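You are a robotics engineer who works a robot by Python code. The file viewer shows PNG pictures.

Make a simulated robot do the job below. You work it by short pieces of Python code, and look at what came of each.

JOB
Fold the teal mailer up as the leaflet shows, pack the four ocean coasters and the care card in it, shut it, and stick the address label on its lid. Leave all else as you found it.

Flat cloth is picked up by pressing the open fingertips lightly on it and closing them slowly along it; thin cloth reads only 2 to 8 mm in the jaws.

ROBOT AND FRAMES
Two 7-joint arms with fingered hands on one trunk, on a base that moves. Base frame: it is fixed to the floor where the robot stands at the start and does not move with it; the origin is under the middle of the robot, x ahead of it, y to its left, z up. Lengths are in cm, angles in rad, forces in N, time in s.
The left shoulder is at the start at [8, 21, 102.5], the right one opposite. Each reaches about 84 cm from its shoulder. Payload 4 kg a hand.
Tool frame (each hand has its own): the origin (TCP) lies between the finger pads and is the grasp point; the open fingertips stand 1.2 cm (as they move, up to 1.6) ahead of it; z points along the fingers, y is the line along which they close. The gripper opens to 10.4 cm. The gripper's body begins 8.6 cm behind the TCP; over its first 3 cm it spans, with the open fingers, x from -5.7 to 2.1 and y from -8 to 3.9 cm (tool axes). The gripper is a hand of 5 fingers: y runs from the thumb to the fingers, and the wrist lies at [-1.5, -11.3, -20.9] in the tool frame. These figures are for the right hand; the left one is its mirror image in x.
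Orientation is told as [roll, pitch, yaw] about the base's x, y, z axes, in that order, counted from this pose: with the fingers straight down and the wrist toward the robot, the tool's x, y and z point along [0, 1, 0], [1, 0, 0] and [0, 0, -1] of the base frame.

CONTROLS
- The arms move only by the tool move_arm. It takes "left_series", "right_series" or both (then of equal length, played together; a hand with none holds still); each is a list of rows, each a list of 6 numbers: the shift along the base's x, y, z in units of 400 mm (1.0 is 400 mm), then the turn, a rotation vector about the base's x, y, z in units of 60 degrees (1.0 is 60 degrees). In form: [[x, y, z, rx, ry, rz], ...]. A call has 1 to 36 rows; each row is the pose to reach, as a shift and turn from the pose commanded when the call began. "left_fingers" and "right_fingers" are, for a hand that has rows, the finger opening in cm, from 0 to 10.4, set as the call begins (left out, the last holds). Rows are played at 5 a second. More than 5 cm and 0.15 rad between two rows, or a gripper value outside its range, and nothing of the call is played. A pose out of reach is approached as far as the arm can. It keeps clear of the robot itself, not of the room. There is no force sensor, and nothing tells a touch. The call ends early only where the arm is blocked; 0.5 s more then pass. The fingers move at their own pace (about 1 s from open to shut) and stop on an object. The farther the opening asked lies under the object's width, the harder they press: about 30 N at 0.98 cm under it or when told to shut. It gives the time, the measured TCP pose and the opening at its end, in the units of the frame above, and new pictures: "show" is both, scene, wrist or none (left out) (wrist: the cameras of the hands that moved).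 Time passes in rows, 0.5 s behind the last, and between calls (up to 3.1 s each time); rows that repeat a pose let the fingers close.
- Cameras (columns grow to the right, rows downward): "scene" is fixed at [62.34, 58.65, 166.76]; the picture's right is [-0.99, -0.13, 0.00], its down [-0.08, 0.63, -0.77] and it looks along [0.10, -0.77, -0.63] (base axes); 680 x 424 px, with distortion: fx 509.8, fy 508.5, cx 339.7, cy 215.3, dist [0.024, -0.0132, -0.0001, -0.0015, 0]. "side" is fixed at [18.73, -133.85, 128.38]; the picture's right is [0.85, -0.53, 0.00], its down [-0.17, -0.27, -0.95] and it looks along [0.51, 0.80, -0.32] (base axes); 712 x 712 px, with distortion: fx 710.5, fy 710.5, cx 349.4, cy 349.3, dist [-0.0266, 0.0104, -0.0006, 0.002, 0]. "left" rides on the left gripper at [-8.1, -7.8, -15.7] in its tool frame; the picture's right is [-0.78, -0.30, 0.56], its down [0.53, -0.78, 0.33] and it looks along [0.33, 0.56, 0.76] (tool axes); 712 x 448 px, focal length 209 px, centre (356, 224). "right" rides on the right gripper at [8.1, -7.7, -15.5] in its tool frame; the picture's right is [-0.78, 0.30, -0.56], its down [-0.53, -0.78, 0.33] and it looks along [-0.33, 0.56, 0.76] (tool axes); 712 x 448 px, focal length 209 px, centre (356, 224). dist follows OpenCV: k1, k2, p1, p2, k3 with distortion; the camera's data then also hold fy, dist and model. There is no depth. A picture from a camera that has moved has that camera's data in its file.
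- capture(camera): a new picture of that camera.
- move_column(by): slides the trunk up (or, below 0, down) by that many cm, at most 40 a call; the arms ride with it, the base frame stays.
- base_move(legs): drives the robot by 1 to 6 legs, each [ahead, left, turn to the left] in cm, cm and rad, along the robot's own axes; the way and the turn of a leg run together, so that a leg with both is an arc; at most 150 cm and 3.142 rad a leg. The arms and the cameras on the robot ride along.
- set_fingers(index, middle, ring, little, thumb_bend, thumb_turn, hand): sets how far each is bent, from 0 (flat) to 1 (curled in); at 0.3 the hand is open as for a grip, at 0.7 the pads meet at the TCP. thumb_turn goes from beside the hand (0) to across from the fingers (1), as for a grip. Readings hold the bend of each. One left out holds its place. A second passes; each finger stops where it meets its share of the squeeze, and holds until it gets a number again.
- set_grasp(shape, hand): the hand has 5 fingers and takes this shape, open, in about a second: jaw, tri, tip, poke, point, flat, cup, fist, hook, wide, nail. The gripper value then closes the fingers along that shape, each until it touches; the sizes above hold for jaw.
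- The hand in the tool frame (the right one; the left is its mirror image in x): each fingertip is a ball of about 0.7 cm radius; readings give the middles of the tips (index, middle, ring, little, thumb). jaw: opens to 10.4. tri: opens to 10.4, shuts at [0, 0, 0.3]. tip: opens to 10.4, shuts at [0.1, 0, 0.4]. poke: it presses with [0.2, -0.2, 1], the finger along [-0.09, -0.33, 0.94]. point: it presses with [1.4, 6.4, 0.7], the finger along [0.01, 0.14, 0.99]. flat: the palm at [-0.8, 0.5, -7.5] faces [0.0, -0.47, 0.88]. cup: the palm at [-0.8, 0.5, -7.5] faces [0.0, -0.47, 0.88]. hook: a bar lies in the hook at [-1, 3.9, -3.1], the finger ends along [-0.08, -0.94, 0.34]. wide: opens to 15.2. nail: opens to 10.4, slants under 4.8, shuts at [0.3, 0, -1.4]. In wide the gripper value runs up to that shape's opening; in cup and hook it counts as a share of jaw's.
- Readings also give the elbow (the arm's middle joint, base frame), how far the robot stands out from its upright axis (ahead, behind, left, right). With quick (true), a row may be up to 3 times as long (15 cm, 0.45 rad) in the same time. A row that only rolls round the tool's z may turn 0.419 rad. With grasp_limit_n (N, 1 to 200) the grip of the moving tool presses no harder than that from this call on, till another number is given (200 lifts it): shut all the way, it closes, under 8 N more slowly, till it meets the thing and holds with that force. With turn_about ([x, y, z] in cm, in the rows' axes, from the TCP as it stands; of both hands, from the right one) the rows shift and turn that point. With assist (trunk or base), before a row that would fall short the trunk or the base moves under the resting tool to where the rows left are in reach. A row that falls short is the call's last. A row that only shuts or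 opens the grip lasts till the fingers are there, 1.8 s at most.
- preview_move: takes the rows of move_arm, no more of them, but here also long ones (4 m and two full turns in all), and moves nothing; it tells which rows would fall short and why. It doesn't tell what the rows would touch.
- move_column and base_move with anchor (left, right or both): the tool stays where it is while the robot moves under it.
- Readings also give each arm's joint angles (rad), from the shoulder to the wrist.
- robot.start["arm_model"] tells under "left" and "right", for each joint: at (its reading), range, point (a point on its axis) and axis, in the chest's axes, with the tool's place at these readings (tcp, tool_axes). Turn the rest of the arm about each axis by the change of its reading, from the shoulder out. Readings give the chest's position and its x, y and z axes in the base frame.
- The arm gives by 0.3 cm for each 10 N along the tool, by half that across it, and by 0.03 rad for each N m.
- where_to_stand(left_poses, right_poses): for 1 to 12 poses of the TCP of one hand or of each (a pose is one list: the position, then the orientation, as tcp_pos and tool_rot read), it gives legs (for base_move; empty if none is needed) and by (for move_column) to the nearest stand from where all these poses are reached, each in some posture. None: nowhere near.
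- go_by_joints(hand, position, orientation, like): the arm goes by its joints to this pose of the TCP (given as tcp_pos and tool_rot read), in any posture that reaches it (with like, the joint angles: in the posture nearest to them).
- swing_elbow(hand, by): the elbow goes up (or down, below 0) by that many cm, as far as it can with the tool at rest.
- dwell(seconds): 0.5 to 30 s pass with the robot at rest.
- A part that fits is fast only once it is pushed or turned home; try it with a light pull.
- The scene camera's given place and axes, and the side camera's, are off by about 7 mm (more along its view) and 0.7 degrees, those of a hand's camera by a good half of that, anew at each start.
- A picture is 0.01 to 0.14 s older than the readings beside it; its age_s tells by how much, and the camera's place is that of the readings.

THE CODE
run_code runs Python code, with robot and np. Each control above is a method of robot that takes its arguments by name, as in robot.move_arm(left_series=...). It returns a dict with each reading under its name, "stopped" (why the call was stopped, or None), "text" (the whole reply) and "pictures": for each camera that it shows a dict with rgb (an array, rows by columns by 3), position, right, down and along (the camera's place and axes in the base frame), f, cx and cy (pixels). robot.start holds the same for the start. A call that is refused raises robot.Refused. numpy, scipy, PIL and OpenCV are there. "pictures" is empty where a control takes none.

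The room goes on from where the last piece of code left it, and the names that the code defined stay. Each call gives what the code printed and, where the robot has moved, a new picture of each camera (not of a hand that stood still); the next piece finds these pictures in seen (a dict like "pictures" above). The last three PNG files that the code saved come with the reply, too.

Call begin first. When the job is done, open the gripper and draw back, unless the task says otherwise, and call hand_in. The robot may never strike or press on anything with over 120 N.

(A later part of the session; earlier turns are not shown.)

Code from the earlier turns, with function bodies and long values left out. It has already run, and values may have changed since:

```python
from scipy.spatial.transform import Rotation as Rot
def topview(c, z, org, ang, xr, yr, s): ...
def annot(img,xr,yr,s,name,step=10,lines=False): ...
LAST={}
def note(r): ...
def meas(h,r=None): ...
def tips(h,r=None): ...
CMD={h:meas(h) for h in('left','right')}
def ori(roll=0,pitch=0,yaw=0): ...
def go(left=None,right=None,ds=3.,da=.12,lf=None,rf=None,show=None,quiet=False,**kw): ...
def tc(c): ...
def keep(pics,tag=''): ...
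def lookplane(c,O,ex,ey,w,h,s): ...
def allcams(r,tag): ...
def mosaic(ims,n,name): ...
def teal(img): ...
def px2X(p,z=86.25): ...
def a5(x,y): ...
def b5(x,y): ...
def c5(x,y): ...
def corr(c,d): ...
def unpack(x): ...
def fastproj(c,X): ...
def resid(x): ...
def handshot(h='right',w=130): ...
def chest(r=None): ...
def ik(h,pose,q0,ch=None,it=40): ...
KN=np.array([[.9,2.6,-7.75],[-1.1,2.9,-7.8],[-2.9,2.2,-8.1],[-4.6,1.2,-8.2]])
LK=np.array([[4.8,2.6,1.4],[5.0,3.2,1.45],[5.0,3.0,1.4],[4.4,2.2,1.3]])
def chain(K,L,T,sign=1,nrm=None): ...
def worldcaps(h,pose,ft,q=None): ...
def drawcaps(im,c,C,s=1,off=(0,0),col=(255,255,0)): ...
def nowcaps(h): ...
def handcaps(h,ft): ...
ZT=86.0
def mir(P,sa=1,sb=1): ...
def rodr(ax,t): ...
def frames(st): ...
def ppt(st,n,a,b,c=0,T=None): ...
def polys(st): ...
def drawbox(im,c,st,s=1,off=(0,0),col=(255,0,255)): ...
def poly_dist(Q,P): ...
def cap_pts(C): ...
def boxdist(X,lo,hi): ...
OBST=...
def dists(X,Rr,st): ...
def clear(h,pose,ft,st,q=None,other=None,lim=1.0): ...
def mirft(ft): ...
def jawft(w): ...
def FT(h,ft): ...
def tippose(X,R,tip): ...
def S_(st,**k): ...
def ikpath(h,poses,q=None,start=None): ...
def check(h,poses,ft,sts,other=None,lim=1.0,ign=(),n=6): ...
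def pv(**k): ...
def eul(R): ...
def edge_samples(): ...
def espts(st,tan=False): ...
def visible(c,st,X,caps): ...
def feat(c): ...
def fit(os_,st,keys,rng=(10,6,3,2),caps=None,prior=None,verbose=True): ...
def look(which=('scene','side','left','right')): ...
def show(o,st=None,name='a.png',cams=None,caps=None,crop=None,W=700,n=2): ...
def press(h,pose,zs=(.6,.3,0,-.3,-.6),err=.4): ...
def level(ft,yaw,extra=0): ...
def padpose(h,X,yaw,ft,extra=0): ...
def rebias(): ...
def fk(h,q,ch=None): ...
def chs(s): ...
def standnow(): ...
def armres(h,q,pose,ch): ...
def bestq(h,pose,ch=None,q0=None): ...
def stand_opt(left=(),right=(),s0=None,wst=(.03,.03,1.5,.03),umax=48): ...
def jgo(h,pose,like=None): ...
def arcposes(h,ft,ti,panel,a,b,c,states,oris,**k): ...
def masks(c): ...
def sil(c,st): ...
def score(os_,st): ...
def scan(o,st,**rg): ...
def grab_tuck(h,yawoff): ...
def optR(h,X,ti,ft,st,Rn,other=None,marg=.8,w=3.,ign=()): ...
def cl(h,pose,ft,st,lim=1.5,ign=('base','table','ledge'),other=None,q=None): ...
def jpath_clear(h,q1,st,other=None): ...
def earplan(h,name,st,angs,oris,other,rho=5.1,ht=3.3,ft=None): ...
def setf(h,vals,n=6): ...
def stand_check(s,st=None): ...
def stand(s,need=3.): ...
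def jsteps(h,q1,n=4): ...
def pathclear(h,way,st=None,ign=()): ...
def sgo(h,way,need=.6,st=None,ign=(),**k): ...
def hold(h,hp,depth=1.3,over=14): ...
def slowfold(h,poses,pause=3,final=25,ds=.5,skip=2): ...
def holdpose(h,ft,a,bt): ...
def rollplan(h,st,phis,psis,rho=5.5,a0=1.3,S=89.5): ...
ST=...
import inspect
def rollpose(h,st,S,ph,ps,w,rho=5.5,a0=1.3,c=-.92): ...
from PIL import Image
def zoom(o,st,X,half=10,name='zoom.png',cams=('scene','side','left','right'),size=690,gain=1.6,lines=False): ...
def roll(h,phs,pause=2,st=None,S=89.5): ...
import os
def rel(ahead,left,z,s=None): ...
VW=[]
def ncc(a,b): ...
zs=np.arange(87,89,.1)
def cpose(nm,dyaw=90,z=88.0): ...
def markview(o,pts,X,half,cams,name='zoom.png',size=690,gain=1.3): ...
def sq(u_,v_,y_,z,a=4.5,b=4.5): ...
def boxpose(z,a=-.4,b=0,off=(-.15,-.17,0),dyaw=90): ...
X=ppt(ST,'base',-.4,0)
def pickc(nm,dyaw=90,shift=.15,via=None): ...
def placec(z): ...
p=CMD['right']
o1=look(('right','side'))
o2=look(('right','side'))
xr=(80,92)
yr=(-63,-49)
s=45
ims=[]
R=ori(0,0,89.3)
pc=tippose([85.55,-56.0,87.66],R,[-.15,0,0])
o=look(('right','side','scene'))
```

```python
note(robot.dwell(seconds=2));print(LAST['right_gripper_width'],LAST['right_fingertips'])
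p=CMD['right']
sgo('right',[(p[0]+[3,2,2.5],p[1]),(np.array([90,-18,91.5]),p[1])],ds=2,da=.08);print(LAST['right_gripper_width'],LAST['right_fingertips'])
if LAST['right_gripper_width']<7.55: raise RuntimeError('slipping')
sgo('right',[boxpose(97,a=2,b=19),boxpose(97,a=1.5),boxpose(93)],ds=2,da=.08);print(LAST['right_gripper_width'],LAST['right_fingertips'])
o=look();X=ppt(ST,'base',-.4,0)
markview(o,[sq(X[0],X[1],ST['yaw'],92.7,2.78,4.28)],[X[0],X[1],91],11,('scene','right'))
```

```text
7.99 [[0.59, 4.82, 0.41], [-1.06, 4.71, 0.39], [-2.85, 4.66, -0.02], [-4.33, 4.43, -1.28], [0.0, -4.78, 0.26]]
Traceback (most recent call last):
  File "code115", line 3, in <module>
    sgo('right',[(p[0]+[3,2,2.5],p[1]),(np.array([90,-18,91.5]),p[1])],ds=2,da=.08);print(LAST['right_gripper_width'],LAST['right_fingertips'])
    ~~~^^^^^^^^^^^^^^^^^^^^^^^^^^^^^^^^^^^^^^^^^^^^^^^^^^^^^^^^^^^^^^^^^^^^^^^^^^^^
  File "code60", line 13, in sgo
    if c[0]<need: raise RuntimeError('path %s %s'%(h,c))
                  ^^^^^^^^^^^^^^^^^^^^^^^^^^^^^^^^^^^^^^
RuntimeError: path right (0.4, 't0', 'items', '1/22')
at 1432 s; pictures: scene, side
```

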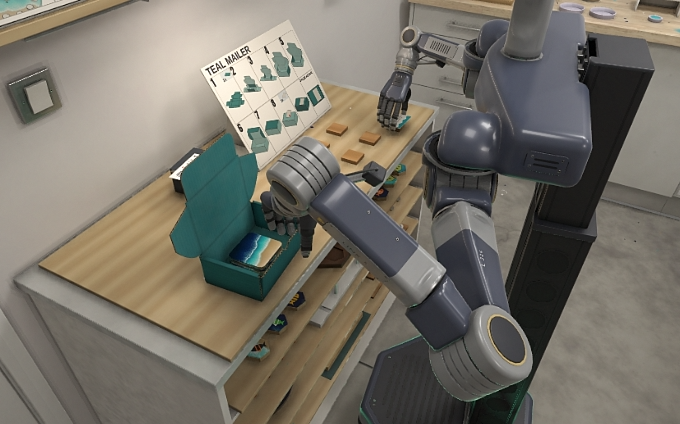

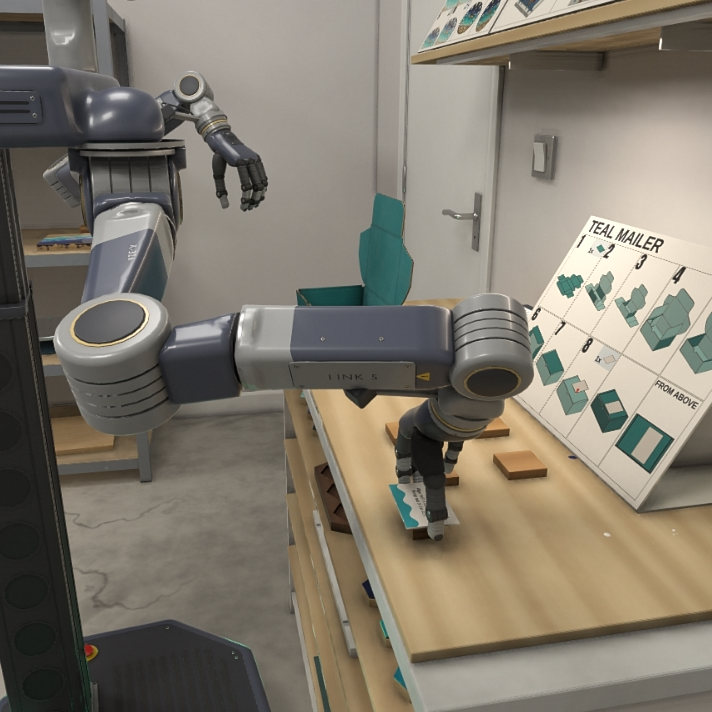

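```python
OBST['items']=((81,-62,86),(106,-30,87.3))
p=CMD['right']
sgo('right',[(p[0]+[0,0,2.5],p[1]),(p[0]+[3,2,2.5],p[1]),(np.array([90,-18,91.5]),p[1])],ds=2,da=.08);print(LAST['right_gripper_width'],LAST['right_fingertips'])
if LAST['right_gripper_width']<7.55: raise RuntimeError('slipping')
sgo('right',[boxpose(97,a=2,b=19),boxpose(97,a=1.5),boxpose(93)],ds=2,da=.08);print(LAST['right_gripper_width'],LAST['right_fingertips'])
o=look();X=ppt(ST,'base',-.4,0)
markview(o,[sq(X[0],X[1],ST['yaw'],92.7,2.78,4.28)],[X[0],X[1],91],11,('scene','right'))
```

```text
8.1 [[0.59, 4.82, 0.41], [-1.06, 4.71, 0.39], [-2.71, 4.7, 0.0], [-4.33, 4.43, -1.28], [0.0, -4.78, 0.26]]
8.17 [[0.59, 4.82, 0.41], [-1.05, 4.74, 0.46], [-2.71, 4.7, 0.0], [-4.33, 4.43, -1.28], [0.12, -4.85, 0.28]]
at 1443 s; pictures: scene, right, side, zoom.png
```

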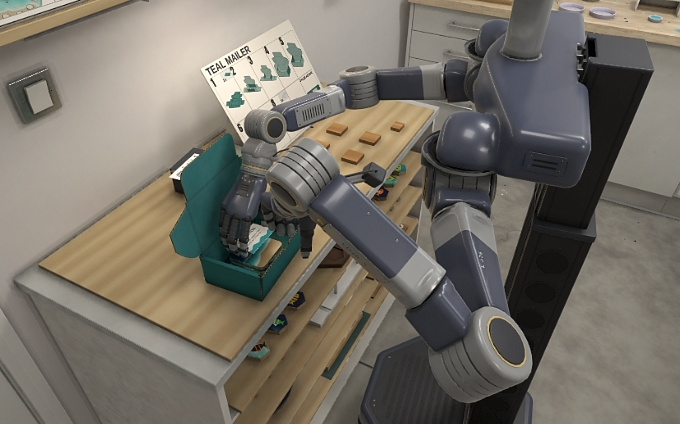

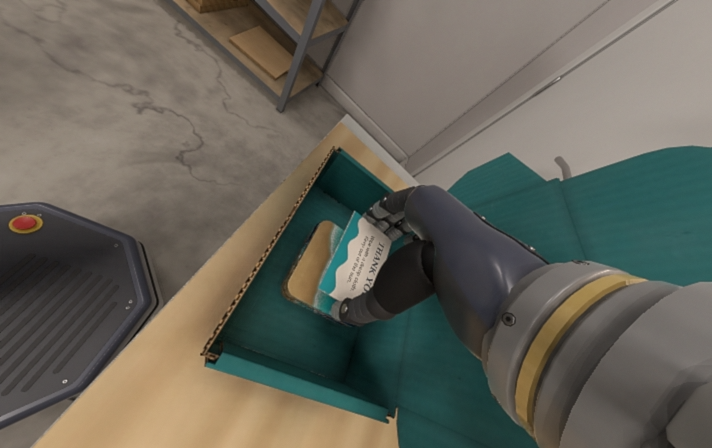

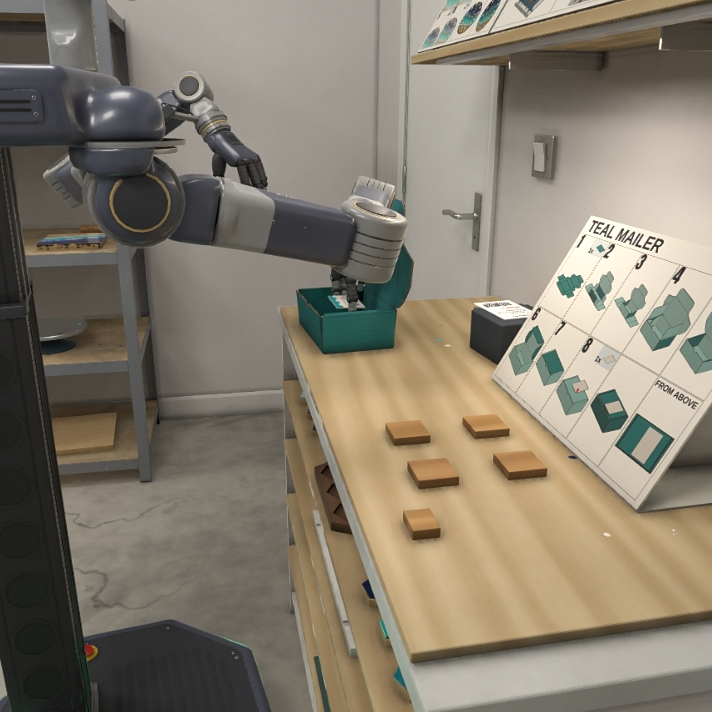

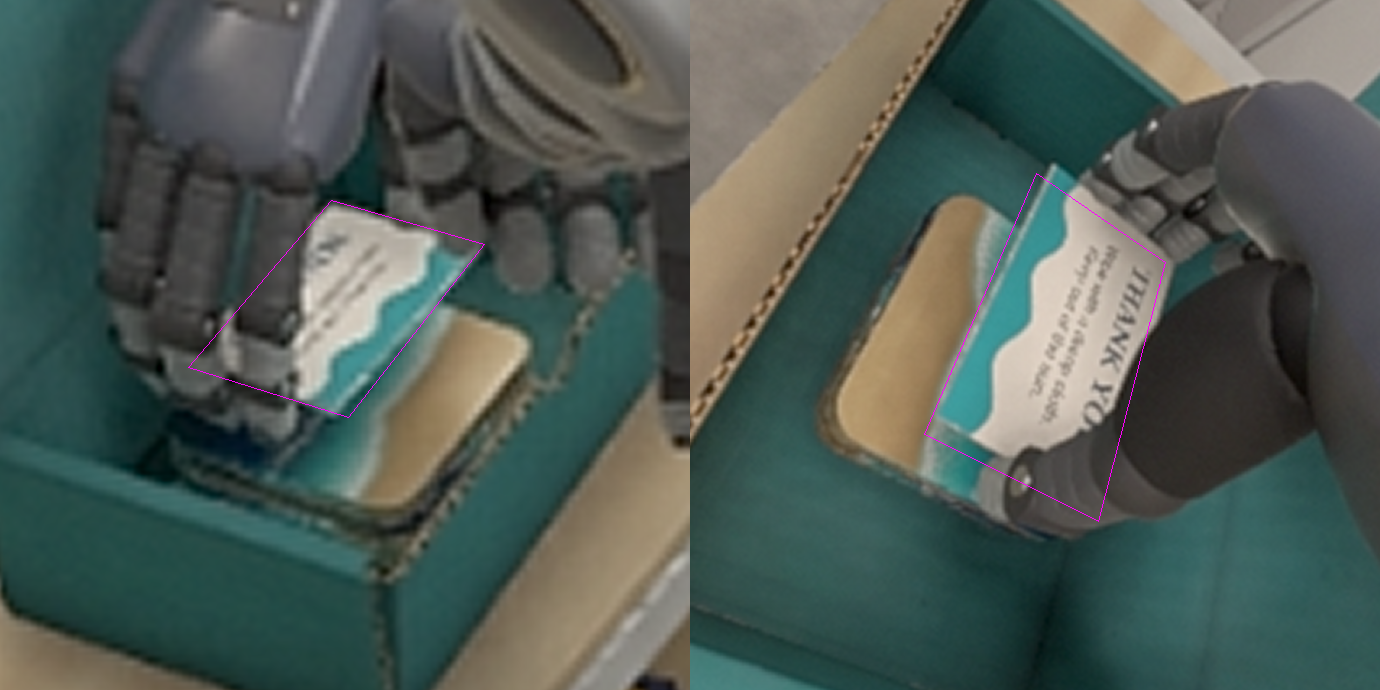

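```python
off=(-.15,0,0)
go(right=boxpose(91,off=off),ds=.8,quiet=True);go(right=boxpose(90.35,off=off),ds=.3,quiet=True);print(meas('right')[0]-CMD['right'][0])
go(right=[CMD['right']]*3,rf=8.7,quiet=True,grasp_limit_n=20)
go(right=[CMD['right']]*3,rf=10.4,quiet=True)
go(right=[boxpose(93),boxpose(97)],ds=1.2,quiet=True)
sgo('right',[boxpose(99,a=2),boxpose(100,a=3,b=14)])
o=look();X=ppt(ST,'base',-.4,0)
markview(o,[sq(X[0],X[1],ST['yaw'],89.35,2.78,4.28)],[X[0],X[1],89],13,('scene','right'))
s_=fit(o,ST,['u','v','yaw','F','B','lid'],rng=(4,3,2))
```

```text
[0.   0.11 0.06]
u=90.5(0.0) v=12.5(0.0) yaw=-175.5(0.1) F=87.5(0.3) B=85.8(0.5) lid=-0.7(0.7) | med 0.37 n 915
at 1456 s; pictures: scene, right, side, zoom.png
```

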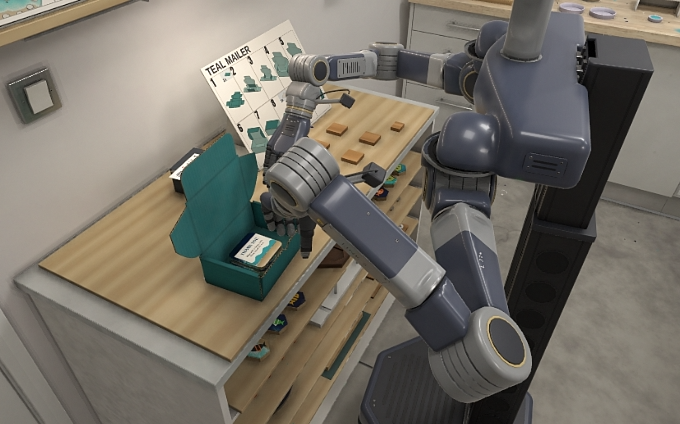

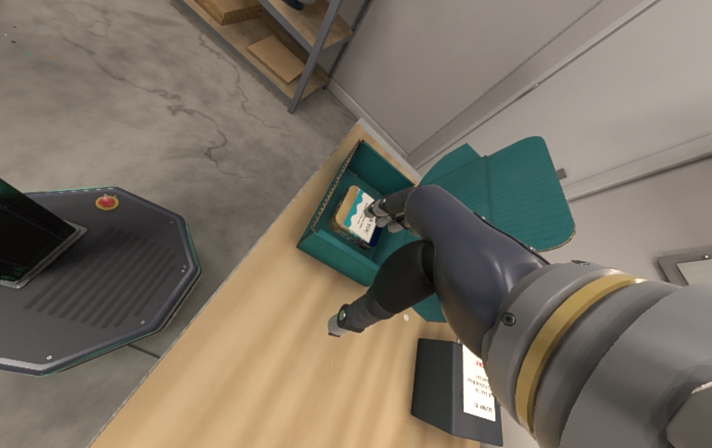

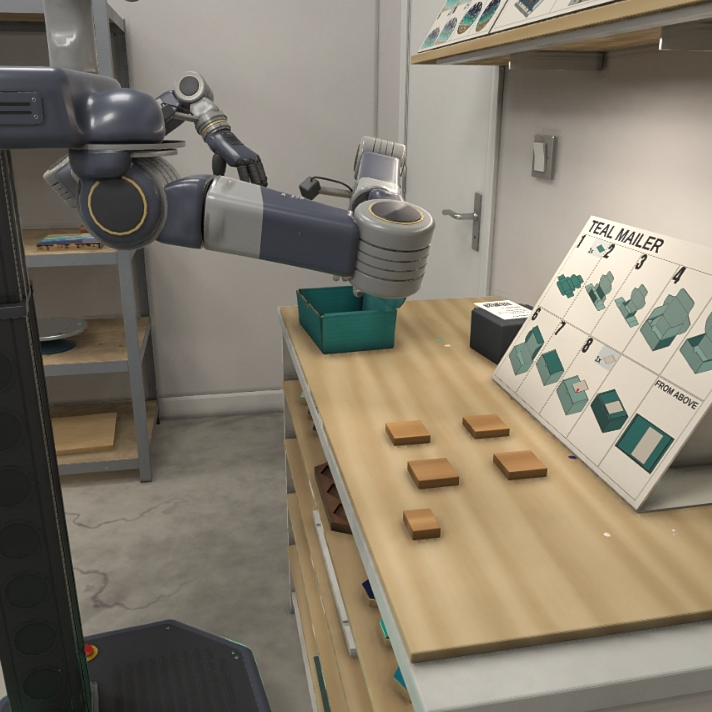

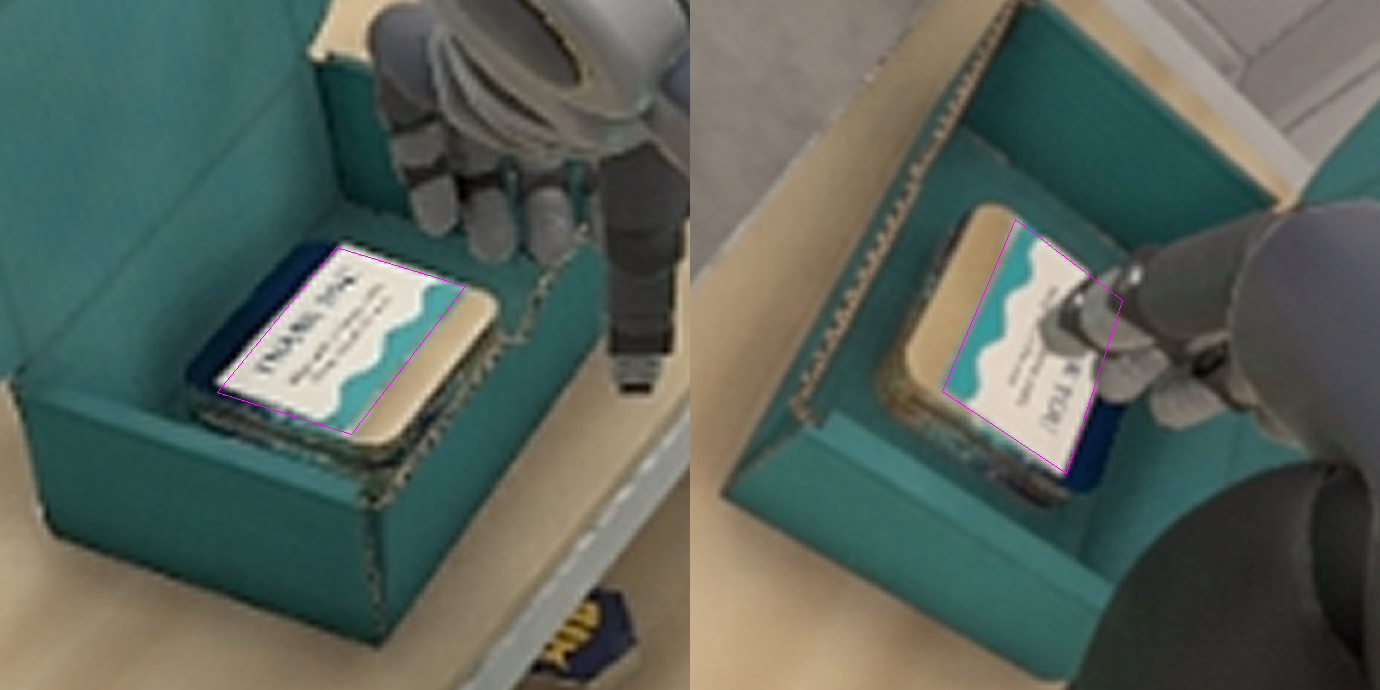

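```python
ST.update({k:s_[k] for k in('u','v','yaw','F','B','lid')})
print(KN,LK)
sgo('right',[(rel(36,-14,106),ori(0,0,80))])
note(robot.set_grasp(shape='wide',hand='left'))
WT={}
for w in (15.2,14.2,13.2,12.2):
    go(left=[CMD['left']]*4,lf=w,quiet=True);note(robot.dwell(seconds=.5));WT[w]=np.array(LAST['left_fingertips']);print(w,LAST['left_gripper_width'],WT[w].tolist())
    for a,b,r,n in handcaps('left',WT[w]):
        if n in('p1','m1','t1','p4','m4','t4'):print('   ',n,a.round(1),b.round(1))
go(left=[CMD['left']]*4,lf=13.4,quiet=True)
o=look();zoom(o,ST,meas('left')[0]+[0,0,3],half=13,cams=('scene','side','right'))
```

```text
[[ 0.9   2.6  -7.75]
 [-1.1   2.9  -7.8 ]
 [-2.9   2.2  -8.1 ]
 [-4.6   1.2  -8.2 ]] [[4.8  2.6  1.4 ]
 [5.   3.2  1.45]
 [5.   3.   1.4 ]
 [4.4  2.2  1.3 ]]
15.2 15.14 [[-0.56, 8.29, -1.41], [1.11, 8.33, -1.34], [2.82, 8.31, -1.68], [4.47, 7.68, -3.56], [0.04, -8.29, -1.51]]
    p1 [ 1.1  2.9 -7.8] [ 1.1  7.4 -5.6]
    m1 [ 1.1  7.4 -5.6] [ 1.1  8.7 -2.7]
    t1 [ 1.1  8.7 -2.7] [ 1.1  8.3 -1.3]
    p4 [ -0.4  -3.7 -10.4] [-0.2 -7.7 -6.9]
    m4 [-0.2 -7.7 -6.9] [-0.  -8.7 -3.8]
    t4 [-0.  -8.7 -3.8] [ 0.  -8.3 -1.5]
14.2 14.11 [[-0.61, 7.8, -0.97], [1.06, 7.73, -0.87], [2.69, 7.87, -1.29], [4.48, 7.43, -3.45], [0.02, -7.95, -1.0]]
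    p1 [ 1.1  2.9 -7.8] [ 1.1  7.2 -5.2]
    m1 [ 1.1  7.2 -5.2] [ 1.1  8.2 -2.2]
    t1 [ 1.1  8.2 -2.2] [ 1.1  7.7 -0.9]
    p4 [ -0.4  -3.7 -10.4] [-0.2 -7.2 -6.4]
    m4 [-0.2 -7.2 -6.4] [-0.1 -8.2 -3.3]
    t4 [-0.1 -8.2 -3.3] [ 0. -8. -1.]
13.2 13.12 [[-0.67, 7.25, -0.56], [1.19, 7.33, -0.53], [2.68, 7.41, -0.81], [4.36, 6.99, -2.98], [0.01, -7.23, -0.67]]
    p1 [ 1.1  2.9 -7.8] [ 1.1  7.  -4.9]
    m1 [ 1.1  7.  -4.9] [ 1.2  7.9 -1.9]
    t1 [ 1.2  7.9 -1.9] [ 1.2  7.3 -0.5]
    p4 [ -0.4  -3.7 -10.4] [-0.2 -6.8 -6.1]
    m4 [-0.2 -6.8 -6.1] [-0.1 -7.6 -2.9]
    t4 [-0.1 -7.6 -2.9] [ 0.  -7.2 -0.7]
12.2 12.35 [[-0.62, 6.76, -0.31], [1.11, 6.75, -0.22], [2.69, 6.82, -0.45], [4.24, 6.58, -2.49], [0.05, -6.88, -0.33]]
    p1 [ 1.1  2.9 -7.8] [ 1.1  6.8 -4.6]
    m1 [ 1.1  6.8 -4.6] [ 1.1  7.4 -1.5]
    t1 [ 1.1  7.4 -1.5] [ 1.1  6.8 -0.2]
    p4 [ -0.4  -3.7 -10.4] [-0.2 -6.4 -5.8]
    m4 [-0.2 -6.4 -5.8] [-0.  -7.1 -2.6]
    t4 [-0.  -7.1 -2.6] [ 0.  -6.9 -0.3]
at 1473 s; pictures: scene, right, left, side, zoom.png
```

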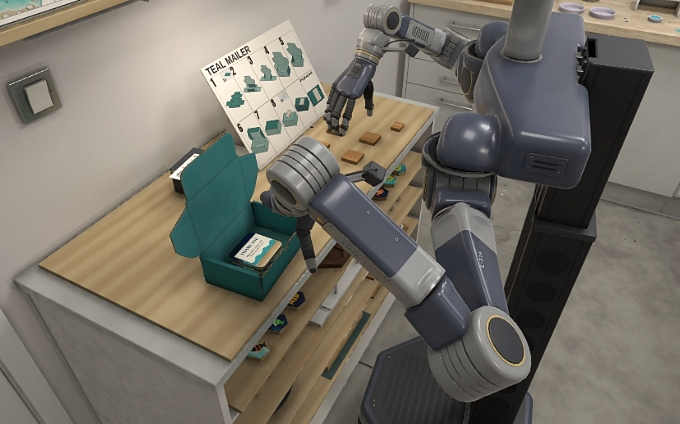

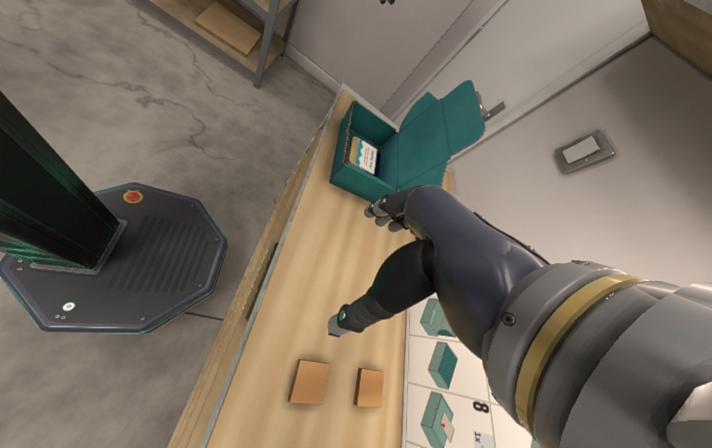

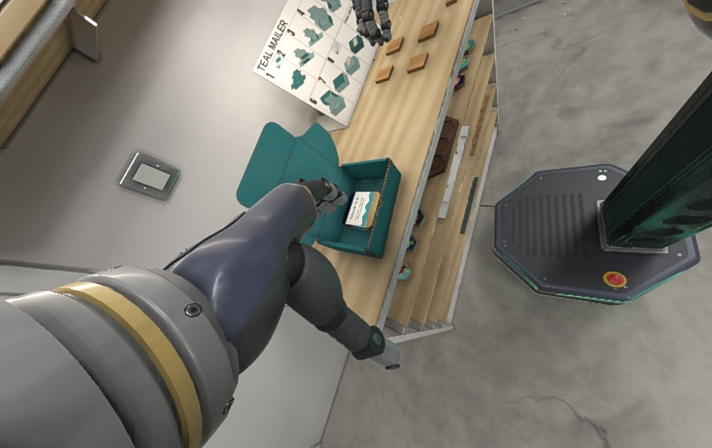

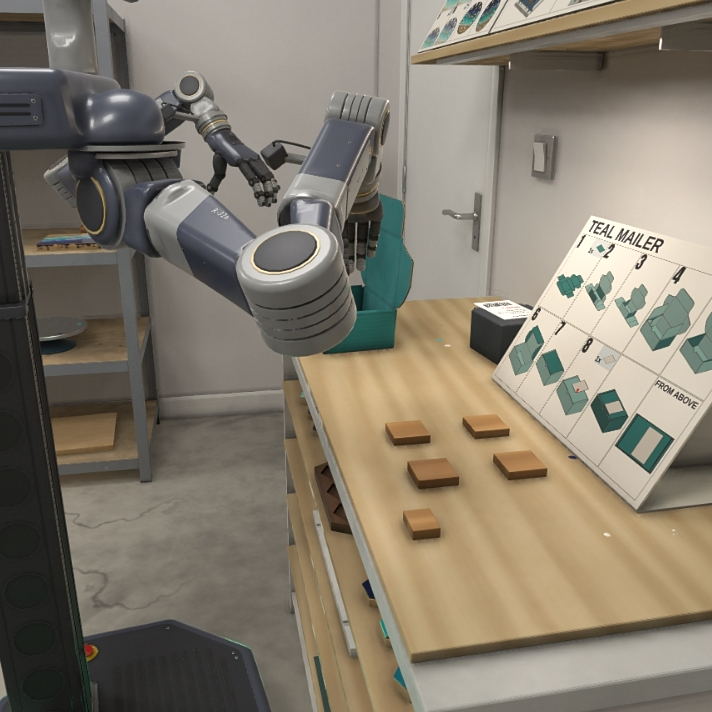

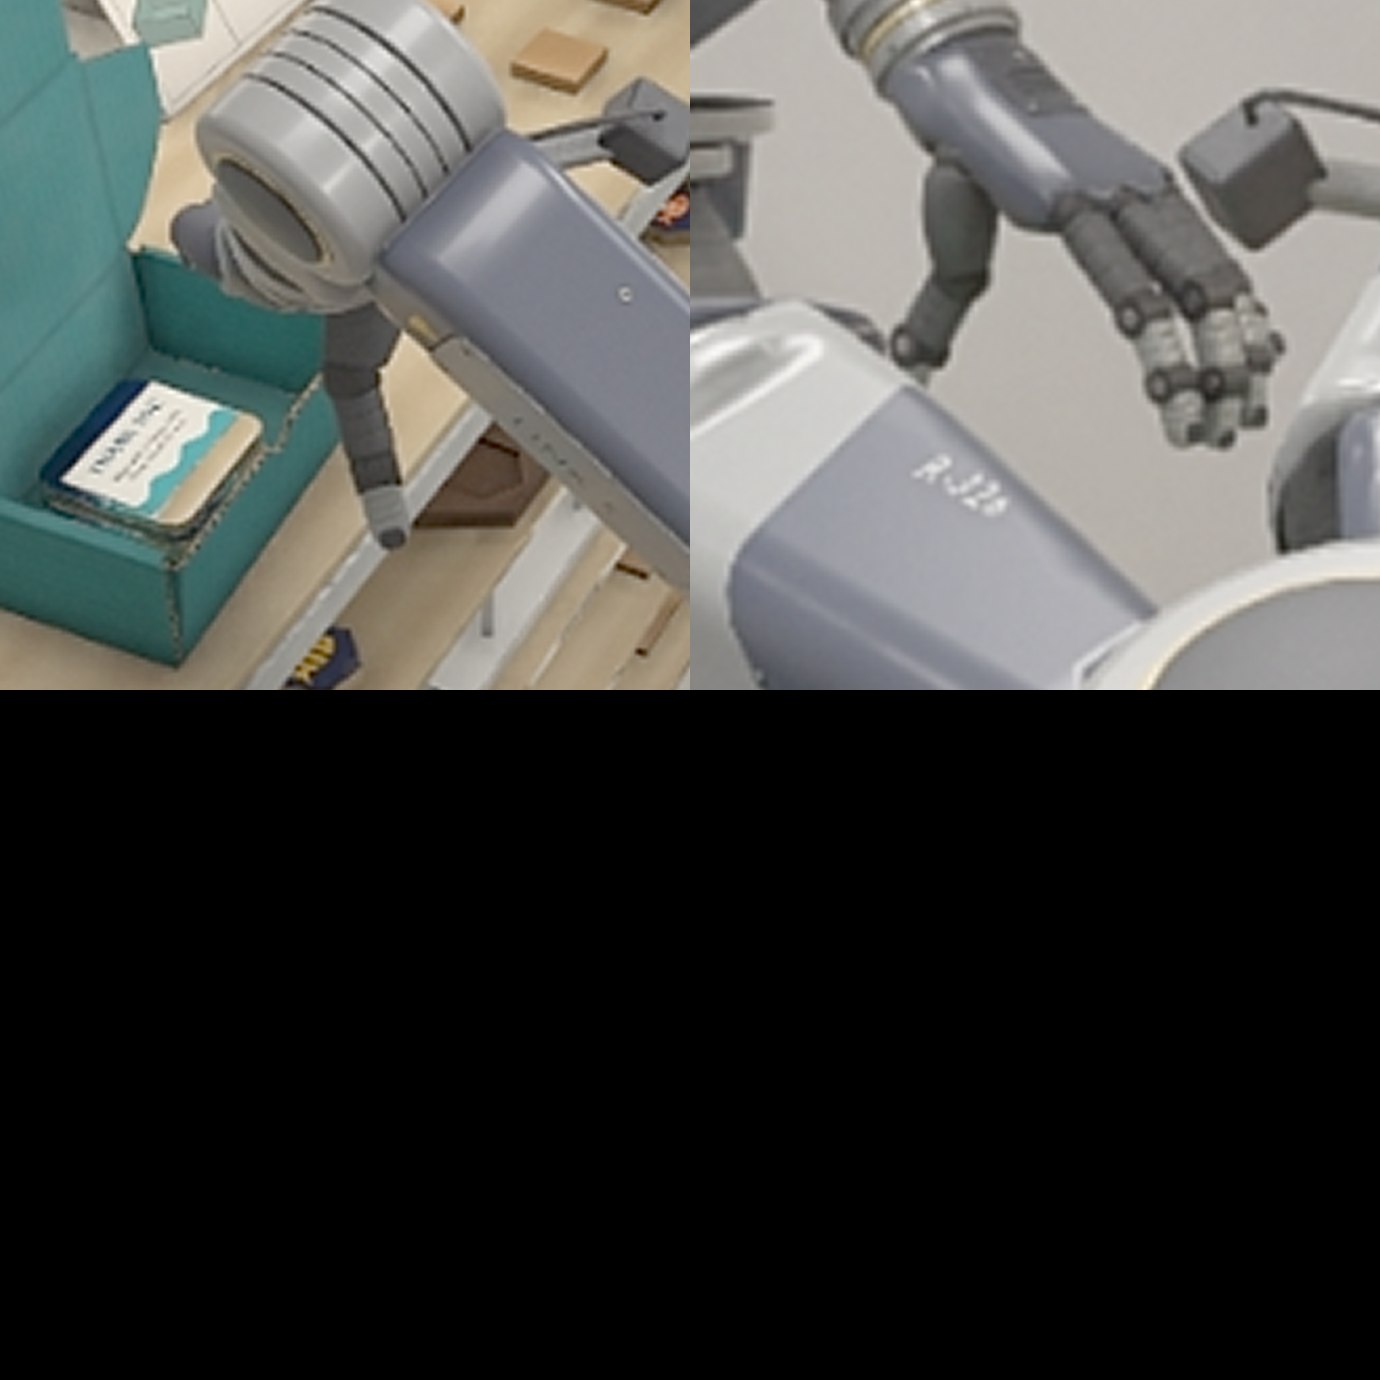

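```python
WT={w:(ft*[-1,1,1]) for w,ft in WT.items()}  # store as right-hand
def widef(h,w):
    ks=sorted(WT);A=np.array([WT[k] for k in ks]);ft=np.array([[np.interp(w,ks,A[:,i,j]) for j in range(3)] for i in range(5)]);return FT(h,ft)
def endhold(h,st,rho=65,b=8.2,z=4.9,a=-.05):
    sg=1 if h=='right' else -1;X=ppt(st,'base',a,sg*b);X[2]=ZT+z;return (X,ori(sg*rho,0,st['yaw']+180))
def bax(st): return frames(st)['base'][0][:,1]
def tuckpose(h,st,t,lid=None,r=4.9,b=6.4,lag=0,rho=90):
    sg=1 if h=='right' else -1
    s_=S_(st,tuck=t,lid=st['lid'] if lid is None else lid);X=ppt(s_,'tuck',-26.63-r,sg*b)
    ang=s_['B']+s_['lid']+t-90-lag
    R=Rot.from_rotvec(bax(st)*np.radians(ang)).as_matrix()@ori(sg*rho,0,st['yaw']+180)
    return tippose(X,R,[0,0,.35]),s_
def flappose(h,st,d,r=5.0,s=8.6,rho=75,yaw=0,w=10.4):
    sg=1 if h=='right' else -1;k='dp' if sg>0 else 'dm';s_=S_(st,**{k:d})
    X=ppt(s_,k,-13.68-s,sg*(9.15+r),-.92);R=ori(sg*rho,0,st['yaw']+180+sg*yaw)
    return tippose(X,R,FT(h,jawft(w))[0]),s_
hL=endhold('left',ST)
for w in(15.2,13.5):print(w,cl('left',hL,widef('left',w),ST,1.6,ign=()))
oth=worldcaps('left',hL,widef('left',13.5))
TP=[]
for t in (0,30,60,95):
    p,s_=tuckpose('right',ST,t);TP.append(p);print(t,p[0].round(1),eul(p[1]),(p[1][:,1]).round(2),cl('right',p,jawft(.3),s_,1.5,ign=('tuck',),other=oth))
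FP=[]
for d in (-10,0,30,60,90,112):
    p,s_=flappose('right',S_(ST,tuck=82),d);FP.append(p);print(d,p[0].round(1),cl('right',p,jawft(10.4),s_,1.5,ign=(),other=oth))
s2,q2=stand_opt(left=[hL],right=TP+[FP[0],FP[-1]],s0=[36,10,0,116])
```

```text
15.2 m0/dm:0.1 m0/B:0.1 m0/eBm:0.1 t0/B:0.1 t0/eBm:0.1 m0/Sm:0.2 p0/dm:0.2 t0/Sm:0.4
13.5 m0/B:-0.8 t0/B:-0.7 m0/eBm:-0.7 t0/eBm:-0.6 m0/Sm:-0.6 t4/F:-0.4 t1/B:-0.3 t4/eFm:-0.2
0 [ 99.7   6.4 110.9] [90.  5.  4.] [ 0.99  0.08 -0.09] t3/lid:0.3 t3/dp:1.1 m3/lid:1.2 palm/dp:1.4
30 [ 97.2   6.2 110.5] [ 90. -25.   4.] [0.9  0.07 0.42] t3/lid:0.3 t3/dp:1.2 m3/lid:1.2
60 [ 95.3   6.1 108.9] [ 90. -55.   4.] [0.57 0.04 0.82] t3/lid:0.3 m3/lid:1.2 t3/dp:1.2 palm/dp:1.3
95 [ 94.4   6.  106.1] [ -90.  -90. -176.] [-0. -0.  1.] t3/lid:0.3 palm/dp:0.6 t3/dp:1.2 m3/lid:1.2
-10 [ 95.4  -1.6 101.1] m0/dp:-0.6 t0/dp:-0.5 t1/dp:0.1 t2/dp:0.2 m1/dp:0.6 m2/dp:0.8 p0/dp:1.4 t3/dp:1.4
0 [ 94.6  -1.9 101.2] m0/dp:-0.3 t0/dp:-0.3 t1/dp:0.2 t2/dp:0.4 m1/dp:0.9 m2/dp:1.1 p0/dp:1.5
30 [ 92.   -1.9 101.4] t0/dp:0.1 m0/dp:0.3 t1/dp:0.4 t2/dp:0.9
60 [ 89.7  -0.6 101.6] t0/dp:0.1 t1/dp:0.5 m0/dp:1.0 t2/dp:1.3
90 [ 88.4   1.7 101.7] t0/dp:0.1 t1/dp:0.5 t2/dp:1.3 m0/dp:1.3
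112 [ 88.3   3.6 101.7] t0/dp:0.1 t1/dp:0.4 t2/dp:1.1 m1/dp:1.2 m0/dp:1.4
stand 33.9 11.3 8.5 111.0 cost 0.8
  left [ 0.72  0.79 -1.14  1.5   1.39 -0.75  0.62] 0.1
  right [ 0.74  1.08 -0.8   1.28  1.83 -0.87  0.76] 0.0
  right [ 0.75  0.92 -0.79  1.29  2.22 -0.79 -0.08] 0.1
  right [ 0.6   0.83 -0.58  1.1   2.46 -1.09 -0.83] 0.1
  right [ 0.36  0.96 -0.3   0.64  2.46 -1.66 -1.49] 0.3
  right [ 1.    0.93 -0.87  1.37  1.78 -1.07  0.45] 0.0
  right [ 1.1   0.77 -0.94  1.74  1.58 -1.03  0.7 ] 0.1
at 1473 s; pictures: none, as the robot has not moved
```

```python
sgo('right',[(rel(34,-26,112),ori(0,0,60))])
stand([34,11.3,np.radians(8),111])
for h in('left','right'):print(h,meas(h)[0],eul(meas(h)[1]),LAST[h+'_joint angles'])
for rho,b,z,a in((70,8.6,4.6,-.25),(72,8.4,4.8,-.25),(65,8.8,4.3,-.25),(75,8.4,5.0,-.25)):
    hL=endhold('left',ST,rho,b,z,a);print(rho,b,z,cl('left',hL,widef('left',15.2),ST,1.6,ign=('eBm','eFm','ledge')))
    print('   ',cl('left',hL,widef('left',13.6),S_(ST,F=91,B=91),1.6,ign=('eBm','eFm','ledge')))
    T=frames(ST)['base'];print('   ',(((hL[0]+widef('left',13.6)@hL[1].T)-T[1])@T[0]).round(1).tolist())
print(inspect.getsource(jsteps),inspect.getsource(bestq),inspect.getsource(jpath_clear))
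```

```text
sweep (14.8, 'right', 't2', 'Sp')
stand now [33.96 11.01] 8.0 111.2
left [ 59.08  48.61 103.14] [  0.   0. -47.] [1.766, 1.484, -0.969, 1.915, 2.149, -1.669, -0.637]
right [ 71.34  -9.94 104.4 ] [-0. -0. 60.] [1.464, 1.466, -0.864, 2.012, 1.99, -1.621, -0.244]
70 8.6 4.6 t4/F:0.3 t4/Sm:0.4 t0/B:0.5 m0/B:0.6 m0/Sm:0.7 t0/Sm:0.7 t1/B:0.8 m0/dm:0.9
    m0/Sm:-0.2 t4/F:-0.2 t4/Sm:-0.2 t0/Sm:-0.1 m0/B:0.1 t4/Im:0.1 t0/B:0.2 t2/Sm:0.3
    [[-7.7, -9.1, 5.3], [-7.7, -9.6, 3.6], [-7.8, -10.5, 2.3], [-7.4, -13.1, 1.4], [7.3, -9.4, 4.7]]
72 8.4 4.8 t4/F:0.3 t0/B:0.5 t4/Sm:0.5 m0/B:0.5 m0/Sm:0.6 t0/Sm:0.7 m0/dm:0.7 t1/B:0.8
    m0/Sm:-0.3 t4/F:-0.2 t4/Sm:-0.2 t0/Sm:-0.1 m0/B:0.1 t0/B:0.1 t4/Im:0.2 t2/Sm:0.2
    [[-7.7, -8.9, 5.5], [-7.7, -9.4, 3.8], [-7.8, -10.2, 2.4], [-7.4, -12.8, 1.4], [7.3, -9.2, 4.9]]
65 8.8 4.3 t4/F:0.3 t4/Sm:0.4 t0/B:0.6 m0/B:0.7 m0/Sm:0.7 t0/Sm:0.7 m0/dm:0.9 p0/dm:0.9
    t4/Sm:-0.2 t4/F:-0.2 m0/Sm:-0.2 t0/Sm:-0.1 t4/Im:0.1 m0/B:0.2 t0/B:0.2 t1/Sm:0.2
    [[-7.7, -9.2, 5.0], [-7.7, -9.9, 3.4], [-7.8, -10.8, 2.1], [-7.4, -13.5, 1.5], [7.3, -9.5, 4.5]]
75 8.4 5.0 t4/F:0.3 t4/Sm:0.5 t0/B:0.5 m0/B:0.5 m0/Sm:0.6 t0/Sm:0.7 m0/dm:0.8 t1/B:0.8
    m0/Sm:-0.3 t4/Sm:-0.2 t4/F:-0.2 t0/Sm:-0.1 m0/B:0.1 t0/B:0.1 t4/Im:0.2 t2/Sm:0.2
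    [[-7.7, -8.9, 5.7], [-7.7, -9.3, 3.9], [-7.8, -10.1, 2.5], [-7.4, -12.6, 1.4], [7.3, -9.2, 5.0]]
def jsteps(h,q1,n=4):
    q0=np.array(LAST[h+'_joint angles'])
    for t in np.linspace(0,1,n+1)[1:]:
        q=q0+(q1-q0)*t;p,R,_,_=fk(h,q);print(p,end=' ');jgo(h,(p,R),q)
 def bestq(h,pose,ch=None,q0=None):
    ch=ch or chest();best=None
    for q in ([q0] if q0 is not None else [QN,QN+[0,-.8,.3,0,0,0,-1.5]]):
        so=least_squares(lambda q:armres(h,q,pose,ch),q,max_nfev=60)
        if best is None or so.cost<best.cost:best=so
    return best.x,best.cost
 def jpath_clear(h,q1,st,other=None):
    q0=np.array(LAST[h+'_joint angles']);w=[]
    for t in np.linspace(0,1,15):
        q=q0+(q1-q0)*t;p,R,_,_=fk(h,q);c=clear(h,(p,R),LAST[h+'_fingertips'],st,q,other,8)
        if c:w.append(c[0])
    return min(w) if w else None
at 1482 s; pictures: scene, right, left, side
```

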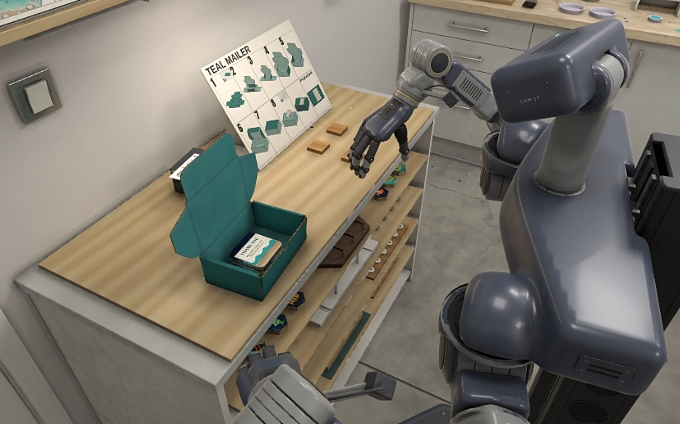

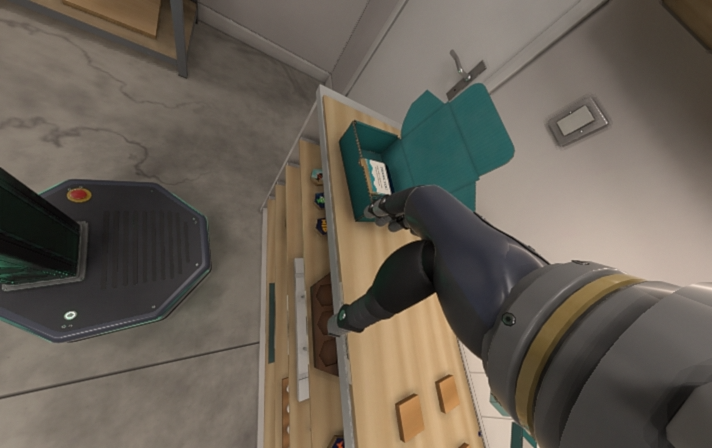

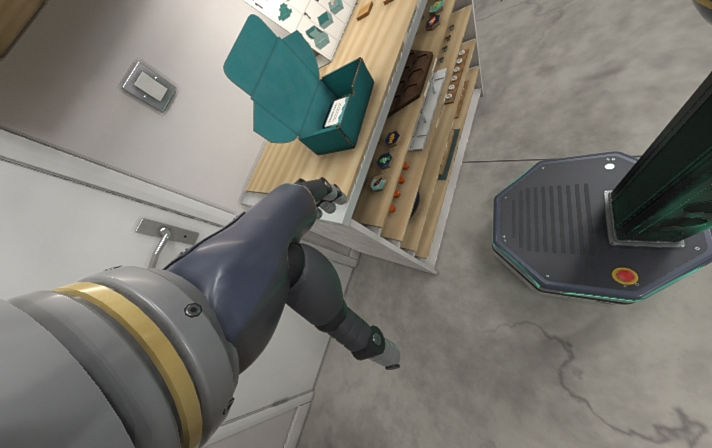

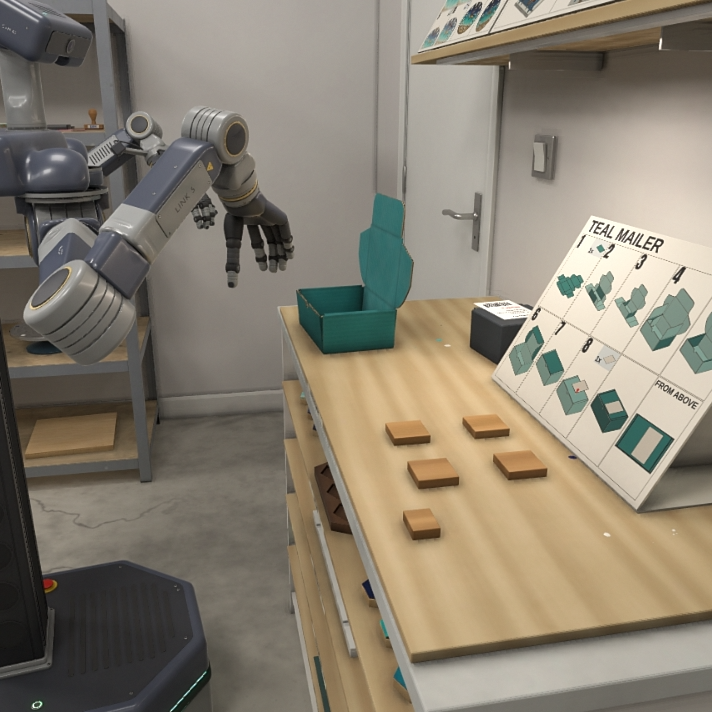

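```python
hL=endhold('left',ST,70,8.3,4.8,-.15);bx=bax(ST)
way=[(hL[0]-bx*12+[-6,0,6],hL[1]),(hL[0]-bx*7,hL[1])]
check('left',way+[hL],widef('left',15.2),ST,lim=2,ign=('eBm','eFm'))
go(left=[CMD['left']]*3,lf=15.2,quiet=True)
sgo('left',way)
go(left=(hL[0]-bx*3.2,hL[1]),ds=1)
o=look();s_=fit(o,ST,['u','v','yaw','F','B'],rng=(4,3,2));zoom(o,ST,ppt(ST,'base',0,-10,4),half=13)
T=frames(s_)['base'];print(((tips('left')-T[1])@T[0]).round(1))
```

```text
0 [83.11 32.73 96.8 ] ik 0.0 0.0 j1 0.61 
1 [89.5  27.74 90.8 ] ik 0.0 0.0 j5 0.73 t3/table:1.1 m3/table:1.3 p3/table:1.6 t3/ledge:1.9
2 [90.04 20.77 90.8 ] ik 0.0 0.0 j5 0.81 t0/B:0.3 m0/B:0.3 t4/F:0.4 m0/Sm:0.4 m0/dm:0.5 t0/Sm:0.5
left tcp [89.99 24.03 90.94] err [0.2  0.08 0.14] rot err 0.1 w 15.2 q [0.915, 1.014, -1.487, 1.464, 1.967, -0.518, 0.337]
u=90.6(0.0) v=12.4(0.0) yaw=-175.6(0.1) F=86.9(0.2) B=86.1(0.1) | med 0.48 n 1017
[[ -8.5 -13.    5.9]
 [ -8.6 -13.2   4.2]
 [ -8.8 -14.1   2.8]
 [ -8.1 -16.8   1.7]
 [  8.  -13.    5.3]]
at 1492 s; pictures: scene, left, side, zoom.png
```

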